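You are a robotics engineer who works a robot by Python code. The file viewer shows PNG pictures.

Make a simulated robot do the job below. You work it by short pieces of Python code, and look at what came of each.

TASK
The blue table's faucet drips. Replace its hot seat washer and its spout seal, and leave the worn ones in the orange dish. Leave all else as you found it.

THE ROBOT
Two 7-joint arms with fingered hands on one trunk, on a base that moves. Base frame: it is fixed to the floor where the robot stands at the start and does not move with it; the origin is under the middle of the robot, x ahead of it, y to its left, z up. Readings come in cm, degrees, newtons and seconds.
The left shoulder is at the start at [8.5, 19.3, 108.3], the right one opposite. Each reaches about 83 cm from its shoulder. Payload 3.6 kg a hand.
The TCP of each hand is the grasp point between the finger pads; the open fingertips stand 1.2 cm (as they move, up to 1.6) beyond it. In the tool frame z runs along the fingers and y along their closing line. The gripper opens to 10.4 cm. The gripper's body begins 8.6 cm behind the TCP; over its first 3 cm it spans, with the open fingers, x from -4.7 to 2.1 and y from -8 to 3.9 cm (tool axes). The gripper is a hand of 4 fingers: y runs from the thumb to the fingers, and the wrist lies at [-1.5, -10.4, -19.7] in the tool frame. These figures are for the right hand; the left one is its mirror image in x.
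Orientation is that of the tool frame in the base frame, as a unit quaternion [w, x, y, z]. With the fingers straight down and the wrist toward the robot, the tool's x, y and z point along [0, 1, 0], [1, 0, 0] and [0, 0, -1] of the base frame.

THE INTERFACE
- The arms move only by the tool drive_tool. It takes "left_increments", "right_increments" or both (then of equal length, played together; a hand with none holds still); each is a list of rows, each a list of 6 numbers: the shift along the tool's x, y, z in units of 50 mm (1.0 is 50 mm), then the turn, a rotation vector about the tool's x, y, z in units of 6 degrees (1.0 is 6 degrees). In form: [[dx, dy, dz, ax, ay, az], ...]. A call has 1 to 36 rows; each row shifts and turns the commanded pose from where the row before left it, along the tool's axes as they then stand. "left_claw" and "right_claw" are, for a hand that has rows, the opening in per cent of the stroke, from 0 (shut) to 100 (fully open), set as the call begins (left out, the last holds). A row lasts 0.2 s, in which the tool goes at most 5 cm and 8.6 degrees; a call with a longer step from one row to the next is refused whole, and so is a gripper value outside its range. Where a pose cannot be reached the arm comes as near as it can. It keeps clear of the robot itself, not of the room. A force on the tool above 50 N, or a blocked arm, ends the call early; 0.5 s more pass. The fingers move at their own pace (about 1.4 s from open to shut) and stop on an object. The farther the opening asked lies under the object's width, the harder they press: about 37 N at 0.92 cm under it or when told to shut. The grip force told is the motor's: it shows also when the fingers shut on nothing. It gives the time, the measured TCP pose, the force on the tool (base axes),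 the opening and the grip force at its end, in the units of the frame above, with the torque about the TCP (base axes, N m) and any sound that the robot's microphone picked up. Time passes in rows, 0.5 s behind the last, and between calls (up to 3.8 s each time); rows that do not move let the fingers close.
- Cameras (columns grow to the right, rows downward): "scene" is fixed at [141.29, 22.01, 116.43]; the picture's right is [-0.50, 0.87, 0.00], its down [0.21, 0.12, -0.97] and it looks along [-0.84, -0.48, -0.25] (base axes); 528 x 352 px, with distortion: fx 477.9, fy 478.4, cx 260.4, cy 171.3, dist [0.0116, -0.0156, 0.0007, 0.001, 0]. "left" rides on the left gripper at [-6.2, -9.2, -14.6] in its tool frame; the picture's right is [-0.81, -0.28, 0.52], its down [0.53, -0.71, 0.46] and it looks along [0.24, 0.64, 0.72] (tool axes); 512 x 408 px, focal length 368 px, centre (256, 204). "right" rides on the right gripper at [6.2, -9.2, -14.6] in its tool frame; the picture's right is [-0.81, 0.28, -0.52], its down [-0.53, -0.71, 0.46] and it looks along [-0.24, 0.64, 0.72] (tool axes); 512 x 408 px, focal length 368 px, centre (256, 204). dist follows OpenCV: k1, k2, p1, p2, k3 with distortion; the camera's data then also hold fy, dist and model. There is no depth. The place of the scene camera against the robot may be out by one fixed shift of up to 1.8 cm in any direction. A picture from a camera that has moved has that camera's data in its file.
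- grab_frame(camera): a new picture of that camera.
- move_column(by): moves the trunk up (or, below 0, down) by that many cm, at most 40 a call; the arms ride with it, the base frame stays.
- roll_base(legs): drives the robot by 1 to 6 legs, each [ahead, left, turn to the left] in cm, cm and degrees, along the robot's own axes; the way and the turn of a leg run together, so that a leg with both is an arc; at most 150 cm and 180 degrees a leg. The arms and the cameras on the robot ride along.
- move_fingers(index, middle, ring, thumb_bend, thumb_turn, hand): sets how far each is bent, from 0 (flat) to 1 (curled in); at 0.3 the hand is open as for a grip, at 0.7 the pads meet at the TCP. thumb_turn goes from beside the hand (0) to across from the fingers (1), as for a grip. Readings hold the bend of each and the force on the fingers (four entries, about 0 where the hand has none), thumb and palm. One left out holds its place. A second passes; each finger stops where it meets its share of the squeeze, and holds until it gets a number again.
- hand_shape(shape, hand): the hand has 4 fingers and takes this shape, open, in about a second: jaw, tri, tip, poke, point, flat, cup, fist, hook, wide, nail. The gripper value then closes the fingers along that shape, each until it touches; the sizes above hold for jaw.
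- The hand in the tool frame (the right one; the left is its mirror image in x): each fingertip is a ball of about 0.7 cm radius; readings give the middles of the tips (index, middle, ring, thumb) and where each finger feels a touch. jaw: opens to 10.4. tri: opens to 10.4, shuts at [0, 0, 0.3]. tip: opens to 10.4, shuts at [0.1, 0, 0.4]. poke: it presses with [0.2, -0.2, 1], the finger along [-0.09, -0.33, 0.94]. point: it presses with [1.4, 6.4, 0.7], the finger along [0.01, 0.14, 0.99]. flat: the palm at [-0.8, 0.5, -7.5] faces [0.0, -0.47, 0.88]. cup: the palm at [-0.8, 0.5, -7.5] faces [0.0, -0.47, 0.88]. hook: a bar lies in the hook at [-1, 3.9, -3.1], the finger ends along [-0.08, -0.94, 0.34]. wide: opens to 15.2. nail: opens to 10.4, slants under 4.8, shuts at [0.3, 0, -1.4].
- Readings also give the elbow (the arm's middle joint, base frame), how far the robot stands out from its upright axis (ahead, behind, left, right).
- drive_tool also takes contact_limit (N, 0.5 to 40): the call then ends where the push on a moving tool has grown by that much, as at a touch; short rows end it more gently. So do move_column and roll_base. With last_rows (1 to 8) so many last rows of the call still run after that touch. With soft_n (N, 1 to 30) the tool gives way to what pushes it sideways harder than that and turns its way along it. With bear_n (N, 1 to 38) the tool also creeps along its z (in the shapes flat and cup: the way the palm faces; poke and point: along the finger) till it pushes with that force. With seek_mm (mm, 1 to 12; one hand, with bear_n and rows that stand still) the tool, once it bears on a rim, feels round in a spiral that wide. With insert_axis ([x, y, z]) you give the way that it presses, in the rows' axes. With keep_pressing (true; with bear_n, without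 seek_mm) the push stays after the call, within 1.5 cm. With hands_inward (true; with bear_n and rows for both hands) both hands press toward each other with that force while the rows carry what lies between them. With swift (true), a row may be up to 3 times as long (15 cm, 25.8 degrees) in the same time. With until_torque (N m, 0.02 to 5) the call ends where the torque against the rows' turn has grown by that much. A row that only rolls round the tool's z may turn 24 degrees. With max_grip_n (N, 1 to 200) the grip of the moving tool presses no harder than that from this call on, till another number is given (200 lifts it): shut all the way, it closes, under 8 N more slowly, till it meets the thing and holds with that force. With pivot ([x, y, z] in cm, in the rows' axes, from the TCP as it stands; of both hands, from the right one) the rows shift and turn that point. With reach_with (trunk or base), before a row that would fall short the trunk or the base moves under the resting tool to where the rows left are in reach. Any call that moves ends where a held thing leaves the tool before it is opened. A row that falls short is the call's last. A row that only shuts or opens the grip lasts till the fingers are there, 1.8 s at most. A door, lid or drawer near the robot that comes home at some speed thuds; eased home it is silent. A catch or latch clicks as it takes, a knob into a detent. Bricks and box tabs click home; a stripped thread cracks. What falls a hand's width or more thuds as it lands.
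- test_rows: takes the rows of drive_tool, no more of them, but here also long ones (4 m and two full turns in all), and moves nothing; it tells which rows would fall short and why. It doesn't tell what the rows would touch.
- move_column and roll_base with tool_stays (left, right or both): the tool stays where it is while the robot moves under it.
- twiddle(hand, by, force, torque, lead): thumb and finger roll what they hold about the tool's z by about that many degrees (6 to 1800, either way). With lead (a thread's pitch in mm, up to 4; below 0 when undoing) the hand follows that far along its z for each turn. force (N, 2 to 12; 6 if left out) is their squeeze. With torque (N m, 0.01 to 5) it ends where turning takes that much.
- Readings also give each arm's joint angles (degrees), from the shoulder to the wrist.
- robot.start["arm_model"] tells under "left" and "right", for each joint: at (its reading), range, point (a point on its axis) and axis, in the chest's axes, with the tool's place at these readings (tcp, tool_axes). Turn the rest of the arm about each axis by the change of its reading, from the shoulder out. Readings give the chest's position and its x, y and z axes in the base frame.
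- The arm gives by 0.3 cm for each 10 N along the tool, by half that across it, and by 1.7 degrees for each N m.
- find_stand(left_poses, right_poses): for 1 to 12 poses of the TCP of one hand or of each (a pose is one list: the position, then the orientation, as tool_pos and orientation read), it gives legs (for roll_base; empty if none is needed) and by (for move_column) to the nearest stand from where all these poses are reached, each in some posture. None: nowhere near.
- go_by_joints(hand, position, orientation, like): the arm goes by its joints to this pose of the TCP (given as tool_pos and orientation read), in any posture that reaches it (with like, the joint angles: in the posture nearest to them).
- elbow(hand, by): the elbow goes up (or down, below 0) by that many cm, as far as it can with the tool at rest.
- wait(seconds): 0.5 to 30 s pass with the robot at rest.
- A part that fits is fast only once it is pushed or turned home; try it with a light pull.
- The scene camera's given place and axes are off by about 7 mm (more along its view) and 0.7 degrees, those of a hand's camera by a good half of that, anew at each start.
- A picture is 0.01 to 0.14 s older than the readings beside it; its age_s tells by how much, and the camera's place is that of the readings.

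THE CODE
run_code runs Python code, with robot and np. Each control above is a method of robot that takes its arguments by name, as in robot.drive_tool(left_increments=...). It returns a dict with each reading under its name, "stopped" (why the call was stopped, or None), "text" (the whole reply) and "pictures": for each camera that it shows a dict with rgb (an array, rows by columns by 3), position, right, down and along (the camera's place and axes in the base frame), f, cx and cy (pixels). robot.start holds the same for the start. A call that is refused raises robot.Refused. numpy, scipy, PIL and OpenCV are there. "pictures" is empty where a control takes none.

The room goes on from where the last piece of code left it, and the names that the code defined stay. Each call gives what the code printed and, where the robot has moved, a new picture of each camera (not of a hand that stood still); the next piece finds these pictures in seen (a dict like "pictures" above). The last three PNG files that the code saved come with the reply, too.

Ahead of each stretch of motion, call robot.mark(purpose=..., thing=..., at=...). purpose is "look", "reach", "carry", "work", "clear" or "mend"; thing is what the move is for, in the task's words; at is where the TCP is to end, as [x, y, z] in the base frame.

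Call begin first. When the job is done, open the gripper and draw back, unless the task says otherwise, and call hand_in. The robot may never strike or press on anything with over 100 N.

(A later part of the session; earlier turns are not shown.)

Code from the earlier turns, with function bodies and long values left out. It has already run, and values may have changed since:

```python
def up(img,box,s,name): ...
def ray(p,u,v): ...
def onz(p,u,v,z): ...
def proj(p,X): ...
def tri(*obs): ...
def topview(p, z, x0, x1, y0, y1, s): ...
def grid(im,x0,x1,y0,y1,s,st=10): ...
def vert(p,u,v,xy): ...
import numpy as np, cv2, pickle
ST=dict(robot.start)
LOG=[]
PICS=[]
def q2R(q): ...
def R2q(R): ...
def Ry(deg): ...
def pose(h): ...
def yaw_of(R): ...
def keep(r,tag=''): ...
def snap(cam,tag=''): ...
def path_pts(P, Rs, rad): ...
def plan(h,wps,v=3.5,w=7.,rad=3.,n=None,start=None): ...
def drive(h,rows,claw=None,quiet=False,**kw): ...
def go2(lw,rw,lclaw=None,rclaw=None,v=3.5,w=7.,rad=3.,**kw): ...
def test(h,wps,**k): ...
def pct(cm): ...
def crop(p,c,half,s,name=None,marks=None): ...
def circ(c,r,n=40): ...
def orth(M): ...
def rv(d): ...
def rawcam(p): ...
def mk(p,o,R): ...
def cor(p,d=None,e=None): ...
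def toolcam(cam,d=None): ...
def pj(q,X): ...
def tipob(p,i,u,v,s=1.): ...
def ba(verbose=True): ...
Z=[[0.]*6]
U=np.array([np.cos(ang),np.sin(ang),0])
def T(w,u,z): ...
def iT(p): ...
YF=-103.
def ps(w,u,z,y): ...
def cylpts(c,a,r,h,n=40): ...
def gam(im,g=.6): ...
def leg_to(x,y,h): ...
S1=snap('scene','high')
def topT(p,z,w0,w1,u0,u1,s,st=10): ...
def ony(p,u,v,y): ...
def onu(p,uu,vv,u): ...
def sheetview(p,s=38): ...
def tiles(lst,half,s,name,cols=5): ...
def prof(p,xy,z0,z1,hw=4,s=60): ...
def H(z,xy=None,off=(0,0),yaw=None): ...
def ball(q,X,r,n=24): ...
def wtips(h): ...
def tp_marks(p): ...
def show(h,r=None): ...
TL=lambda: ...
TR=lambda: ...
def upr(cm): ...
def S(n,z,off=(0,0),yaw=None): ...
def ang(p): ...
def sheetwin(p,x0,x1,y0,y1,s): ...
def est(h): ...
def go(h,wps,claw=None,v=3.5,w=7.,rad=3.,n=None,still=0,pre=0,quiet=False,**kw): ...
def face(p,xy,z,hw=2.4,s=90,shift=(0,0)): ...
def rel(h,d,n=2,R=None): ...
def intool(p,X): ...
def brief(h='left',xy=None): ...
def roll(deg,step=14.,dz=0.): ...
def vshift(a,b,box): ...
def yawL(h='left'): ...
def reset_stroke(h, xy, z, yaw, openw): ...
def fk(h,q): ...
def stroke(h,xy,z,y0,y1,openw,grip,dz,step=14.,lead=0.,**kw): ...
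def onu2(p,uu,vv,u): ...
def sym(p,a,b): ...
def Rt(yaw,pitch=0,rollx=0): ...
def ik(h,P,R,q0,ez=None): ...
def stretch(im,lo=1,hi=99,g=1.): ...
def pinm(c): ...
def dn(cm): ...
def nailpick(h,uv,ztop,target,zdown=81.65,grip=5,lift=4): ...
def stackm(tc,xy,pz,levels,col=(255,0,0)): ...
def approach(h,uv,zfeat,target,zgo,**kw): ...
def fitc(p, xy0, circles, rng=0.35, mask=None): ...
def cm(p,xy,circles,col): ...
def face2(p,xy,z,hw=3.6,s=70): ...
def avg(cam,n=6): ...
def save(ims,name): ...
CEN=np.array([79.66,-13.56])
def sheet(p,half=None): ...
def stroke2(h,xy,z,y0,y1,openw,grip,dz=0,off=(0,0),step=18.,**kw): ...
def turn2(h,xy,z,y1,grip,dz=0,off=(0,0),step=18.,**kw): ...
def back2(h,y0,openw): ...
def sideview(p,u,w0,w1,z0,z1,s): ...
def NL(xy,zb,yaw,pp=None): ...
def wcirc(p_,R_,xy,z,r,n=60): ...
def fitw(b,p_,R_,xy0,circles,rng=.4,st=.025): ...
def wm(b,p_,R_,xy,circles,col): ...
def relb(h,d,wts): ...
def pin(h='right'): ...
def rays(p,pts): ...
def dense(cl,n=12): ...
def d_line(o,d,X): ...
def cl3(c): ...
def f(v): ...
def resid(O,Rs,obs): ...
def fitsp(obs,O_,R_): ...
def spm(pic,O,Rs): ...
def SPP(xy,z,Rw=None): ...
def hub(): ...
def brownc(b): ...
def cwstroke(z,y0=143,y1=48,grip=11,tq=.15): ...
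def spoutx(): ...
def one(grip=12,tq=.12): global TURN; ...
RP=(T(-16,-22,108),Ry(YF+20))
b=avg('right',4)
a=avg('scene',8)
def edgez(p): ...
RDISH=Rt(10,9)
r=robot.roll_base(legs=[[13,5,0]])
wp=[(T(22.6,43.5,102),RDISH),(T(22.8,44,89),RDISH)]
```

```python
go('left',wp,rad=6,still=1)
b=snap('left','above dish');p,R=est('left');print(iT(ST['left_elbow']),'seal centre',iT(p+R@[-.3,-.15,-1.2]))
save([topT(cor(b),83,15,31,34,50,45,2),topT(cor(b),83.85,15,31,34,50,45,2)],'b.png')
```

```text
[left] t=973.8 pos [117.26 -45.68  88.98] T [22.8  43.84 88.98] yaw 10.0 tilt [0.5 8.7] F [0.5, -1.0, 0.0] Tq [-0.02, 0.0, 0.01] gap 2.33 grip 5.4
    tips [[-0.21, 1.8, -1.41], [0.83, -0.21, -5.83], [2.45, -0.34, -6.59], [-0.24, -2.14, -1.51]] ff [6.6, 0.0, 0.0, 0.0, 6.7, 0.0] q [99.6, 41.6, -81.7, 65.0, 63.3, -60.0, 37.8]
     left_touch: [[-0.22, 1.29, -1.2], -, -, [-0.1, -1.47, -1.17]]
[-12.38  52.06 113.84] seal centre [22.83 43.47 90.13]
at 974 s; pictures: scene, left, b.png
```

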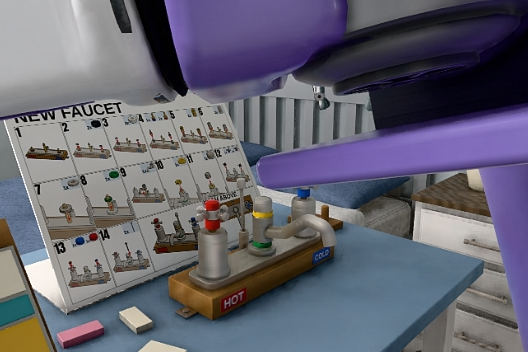

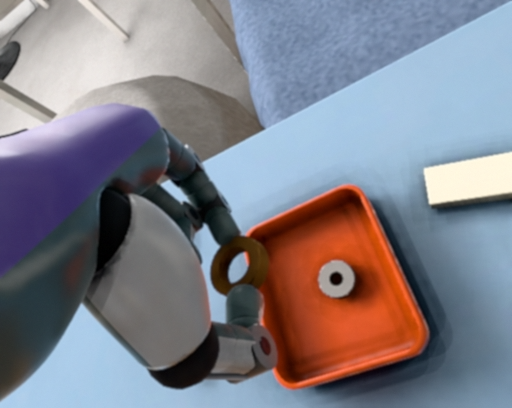

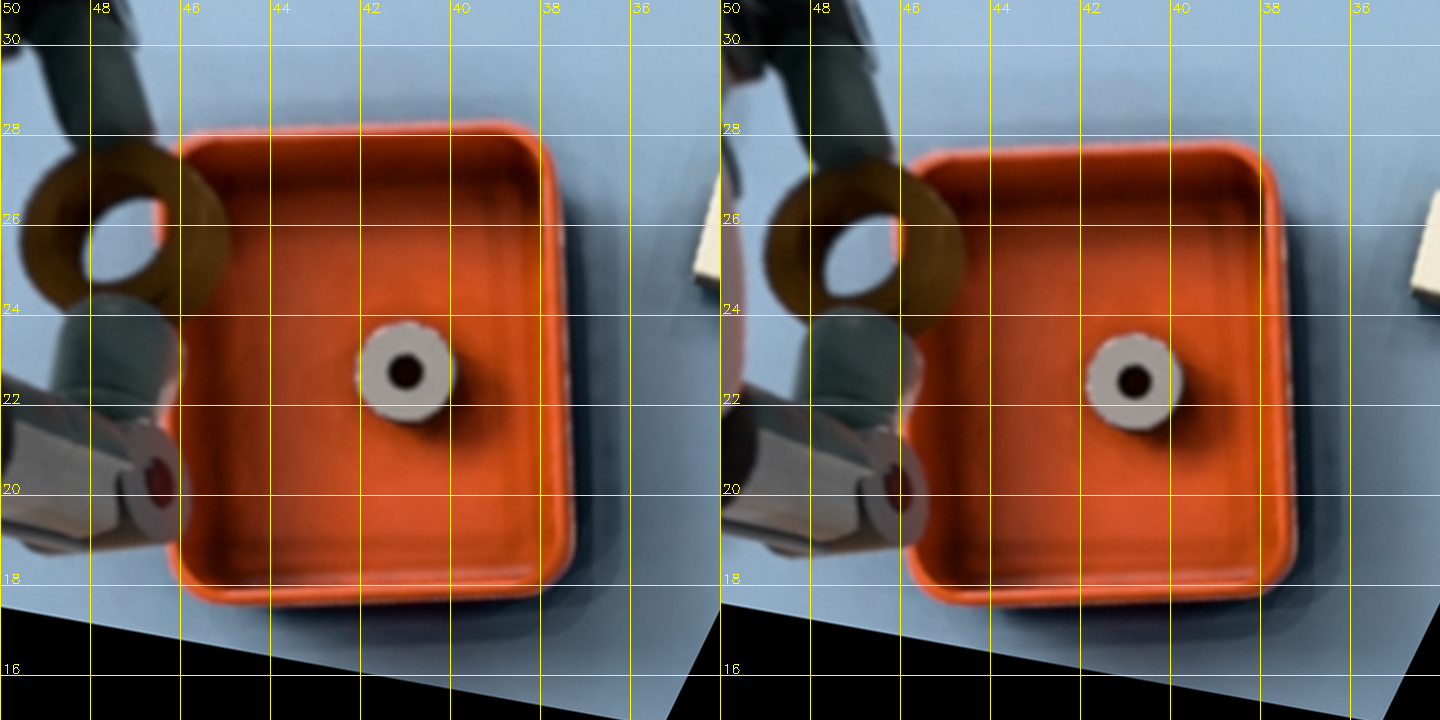

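```python
go('left',[(T(22.8,44.15,83.65),RDISH)],v=1.2,contact_limit=3)
p,R=est('left');print('seal centre',iT(p+R@[-.3,-.15,-1.2]),iT(ST['left_elbow']));b0=snap('left','seal over dish')
save([crop(b0,(260,260),130,3)],'a.png')
```

```text
[left] t=976.4 pos [117.71 -45.66  83.63] T [22.68 44.28 83.63] yaw 10.0 tilt [0.2 9.3] F [0.9, 0.1, 0.2] Tq [0.03, 0.0, 0.01] gap 2.33 grip 5.8
    tips [[-0.21, 1.8, -1.41], [0.83, -0.21, -5.83], [2.45, -0.34, -6.59], [-0.24, -2.14, -1.51]] ff [6.5, 0.1, 0.0, 0.0, 6.7, 0.0] q [94.4, 38.6, -81.2, 58.1, 62.8, -54.1, 35.1]
     left_touch: [[-0.13, 1.27, -1.22], -, -, [-0.14, -1.46, -1.17]]
seal centre [22.79 43.96 84.83] [-12.06  50.58 111.28]
at 976 s; pictures: scene, left, a.png
```

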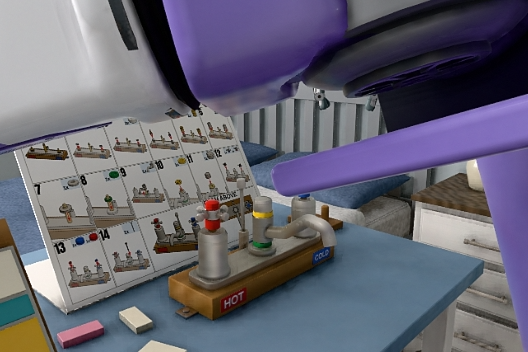

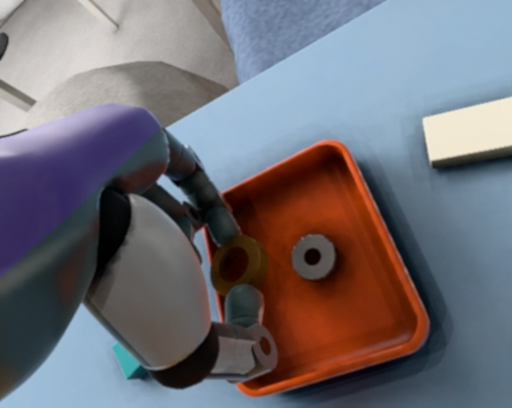

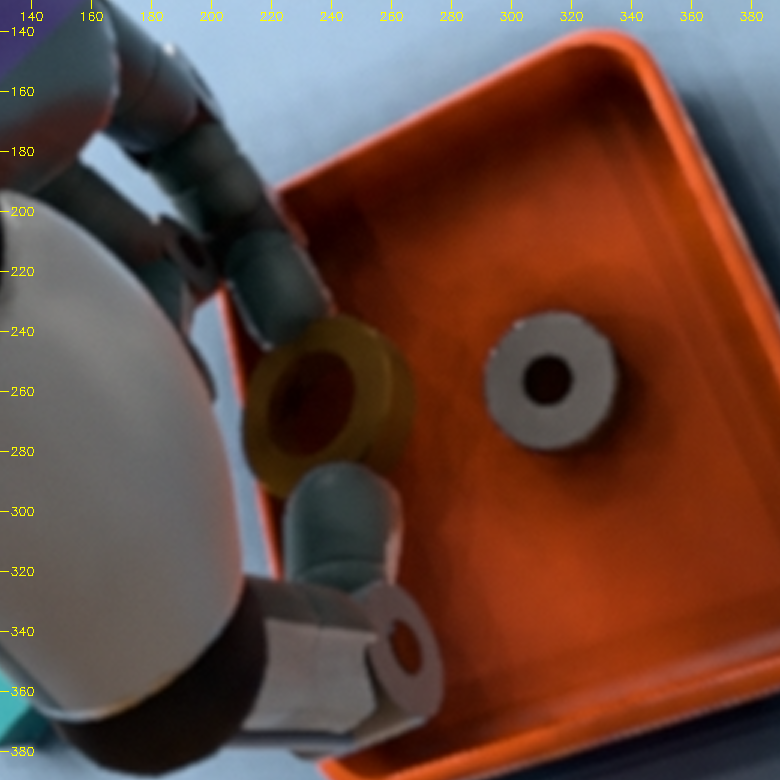

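```python
robot.mark(purpose='clear',thing='worn spout seal',at=[float(x) for x in T(22.7,43.5,89)])
drive('left',relb('left',-.2*U,[1]),quiet=True)
drive('left',Z*3+relb('left',[0,0,5],[.5,1.2,1.8,1.5]),claw=pct(3.7))
b=avg('left',4)
save([crop(b,(310,290),120,3),topT(cor(b),83.1,15,31,34,50,45,2)],'a.png')
```

```text
[left] t=979.6 pos [117.57 -45.73  88.55] T [22.78 44.15 88.55] yaw 10.1 tilt [0.2 9.1] F [-0.6, -0.1, -0.5] Tq [0.02, 0.03, -0.02] gap 3.72 grip 0.0
    tips [[-0.13, 2.57, -1.46], [0.77, -0.26, -4.78], [2.49, -0.74, -5.67], [-0.19, -2.54, -1.53]] ff [0.1, 0.0, 0.0, 0.1, 0.0, 0.1] q [99.7, 41.5, -82.0, 63.9, 64.4, -59.5, 36.7]
at 980 s; pictures: scene, left, a.png
```

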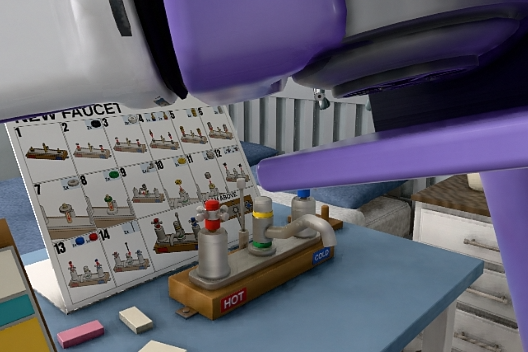

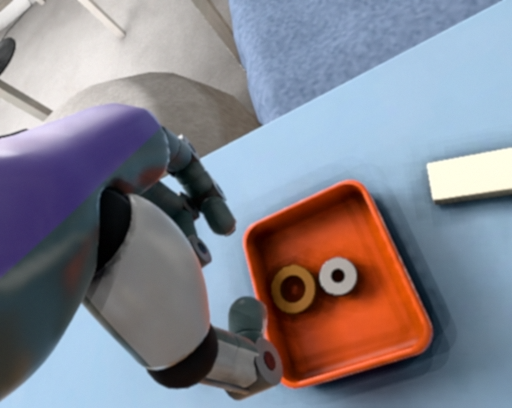

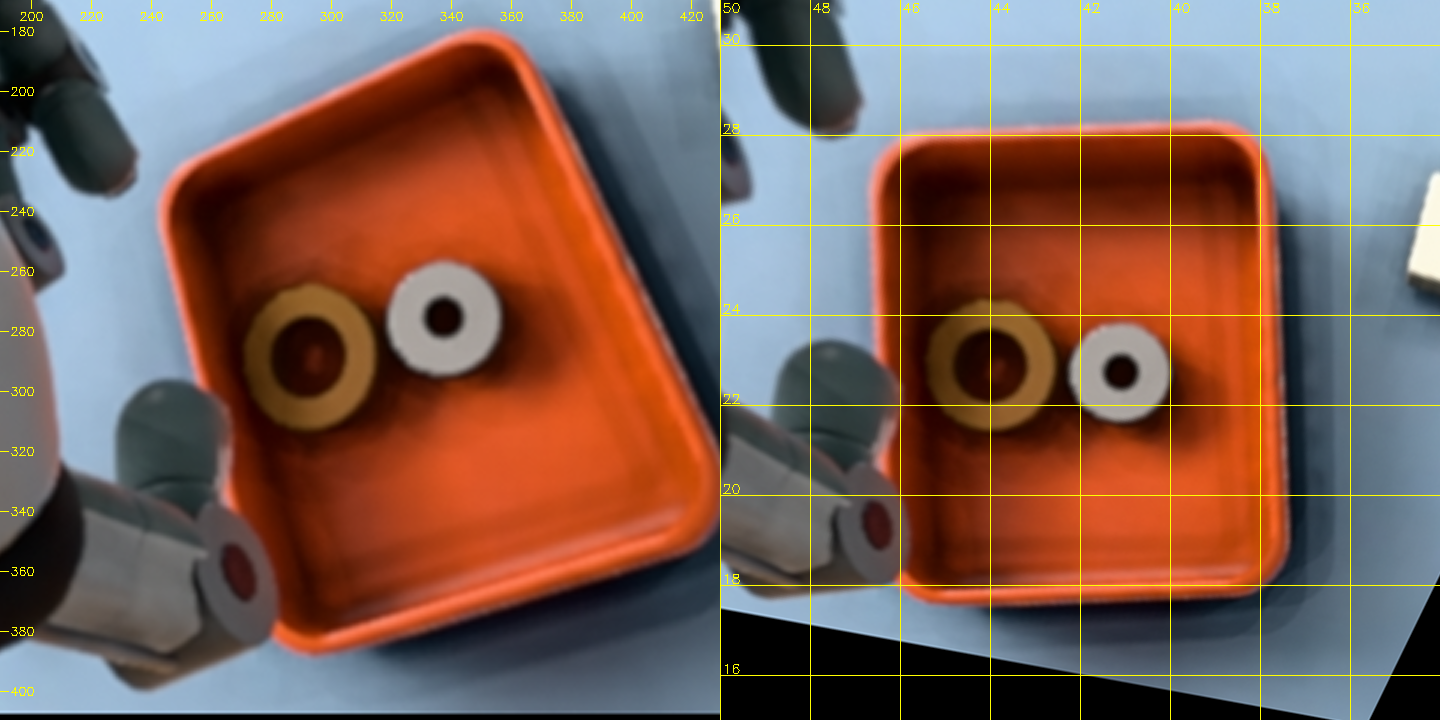

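```python
robot.mark(purpose='clear',thing='faucet and orange dish',at=[float(x) for x in T(-14,31,112)])
go('left',[(T(22.6,43.5,104),RDISH),(T(6,35,112),Rt(-10,0))],rad=6,claw=100)
r=robot.roll_base(legs=[[-20,-4,0]]);keep(r);print(r['stopped'],r['robot x, y, heading']);show('left');show('right')
a=avg('scene',8);b=avg('left',4);c=avg('right',4)
save([cv2.resize(S1['rgb'],None,fx=1.6,fy=1.6,interpolation=cv2.INTER_CUBIC),cv2.resize(a['rgb'],None,fx=1.6,fy=1.6,interpolation=cv2.INTER_CUBIC)],'a.png')
save([PICS[17]['rgb'],PICS[20]['rgb'],b['rgb']],'b.png')
```

```text
[left] t=982.6 pos [112.41 -27.35 112.07] T [  6.03  34.99 112.07] yaw -10.2 tilt [-0.  -0.1] F [-0.2, 0.2, 0.2] Tq [-0.03, -0.01, 0.01] gap 9.41 grip 0.1
    tips [[-0.11, 5.38, 0.42], [0.77, -0.26, -4.78], [2.49, -0.74, -5.67], [-0.05, -5.98, 0.12]] ff [0.0, 0.0, 0.0, 0.0, 0.0, 0.0] q [119.2, 63.3, -70.6, 120.7, 76.5, -83.0, 45.9]
None [103.08, 45.18, -102.1]
[left] t=984.9 pos [112.61  -6.61 112.05] T [-14.22  30.52 112.05] yaw -10.2 tilt [-0.1  0.1] F [-0.4, -0.6, 0.0] Tq [0.02, 0.01, 0.0] gap 9.41 grip 0.1
    tips [[-0.11, 5.38, 0.42], [0.77, -0.26, -4.78], [2.49, -0.74, -5.67], [-0.05, -5.98, 0.12]] ff [0.0, 0.0, 0.0, 0.0, 0.1, 0.0] q [119.2, 63.3, -70.6, 120.6, 76.6, -82.9, 45.9]
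[right] t=984.9 pos [ 64.25  14.23 108.  ] T [-23.65 -21.29 108.  ] yaw 20.0 tilt [-0.1 -0.1] F [0.0, -0.7, 0.2] Tq [0.01, 0.03, 0.0] gap 5.86 grip 0.0
    tips [[0.86, 3.71, 0.37], [-0.87, 3.7, 0.46], [-2.47, -0.71, -5.61], [-0.02, -3.83, 0.3]] ff [0.0, 0.0, 0.0, 0.0, 0.1, 0.1] q [115.0, 97.5, -72.1, 132.8, 90.7, -67.3, 18.4]
at 986 s; pictures: scene, right, left, a.png, b.png
```

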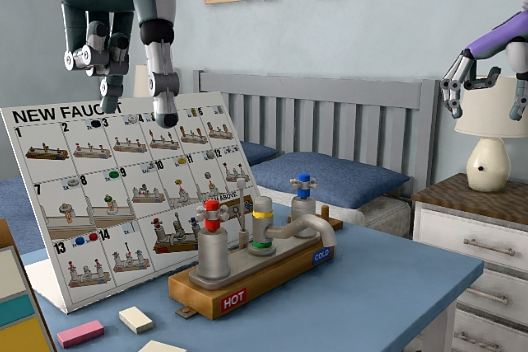

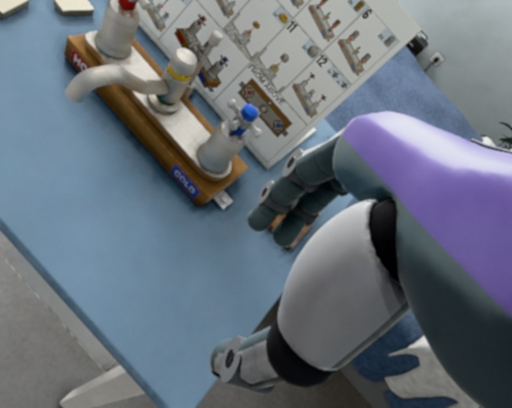

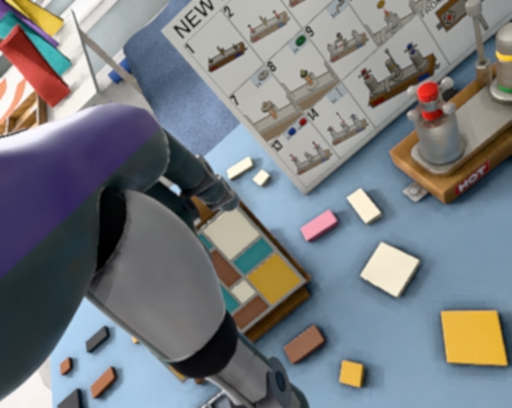

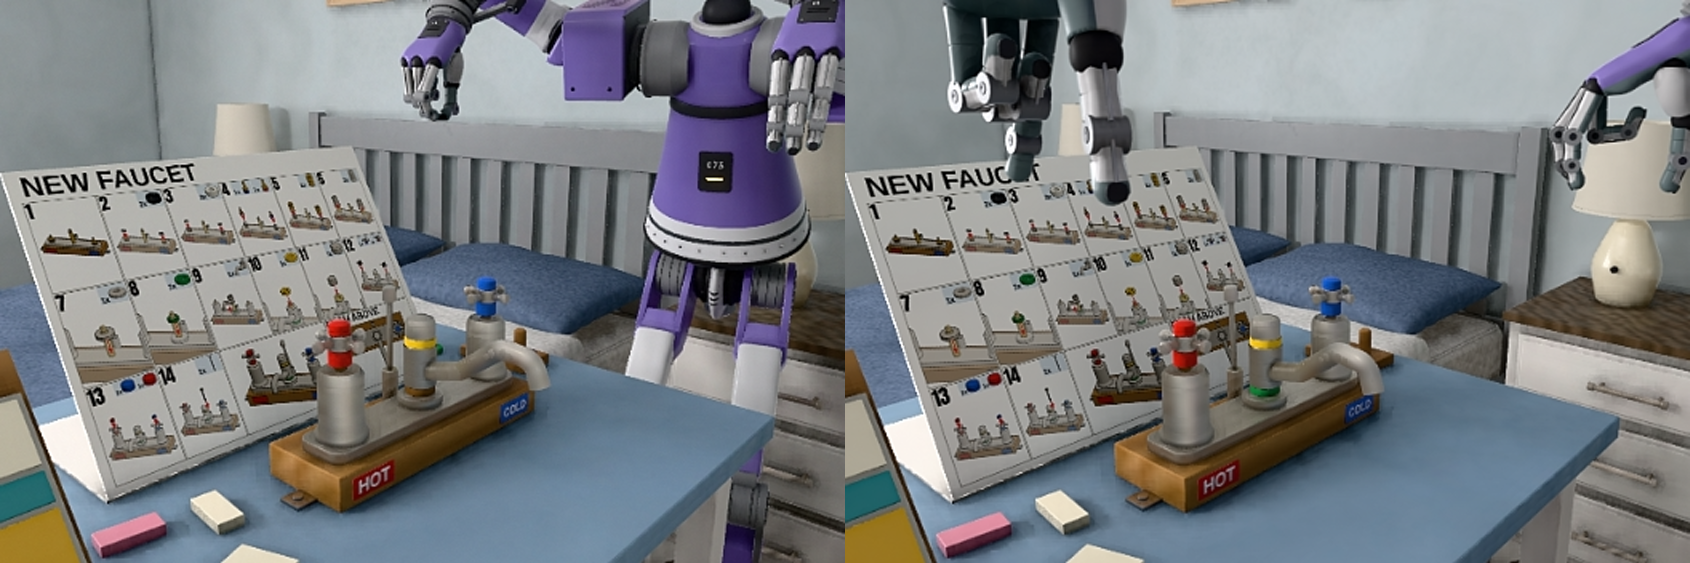

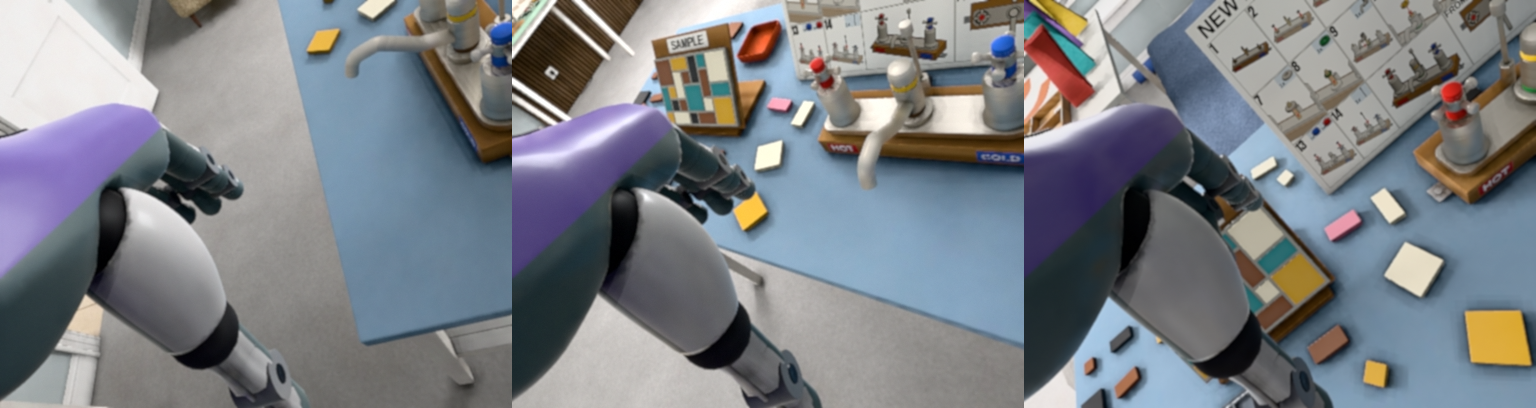

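Request:
hand_in()

```text
Handed in.
```

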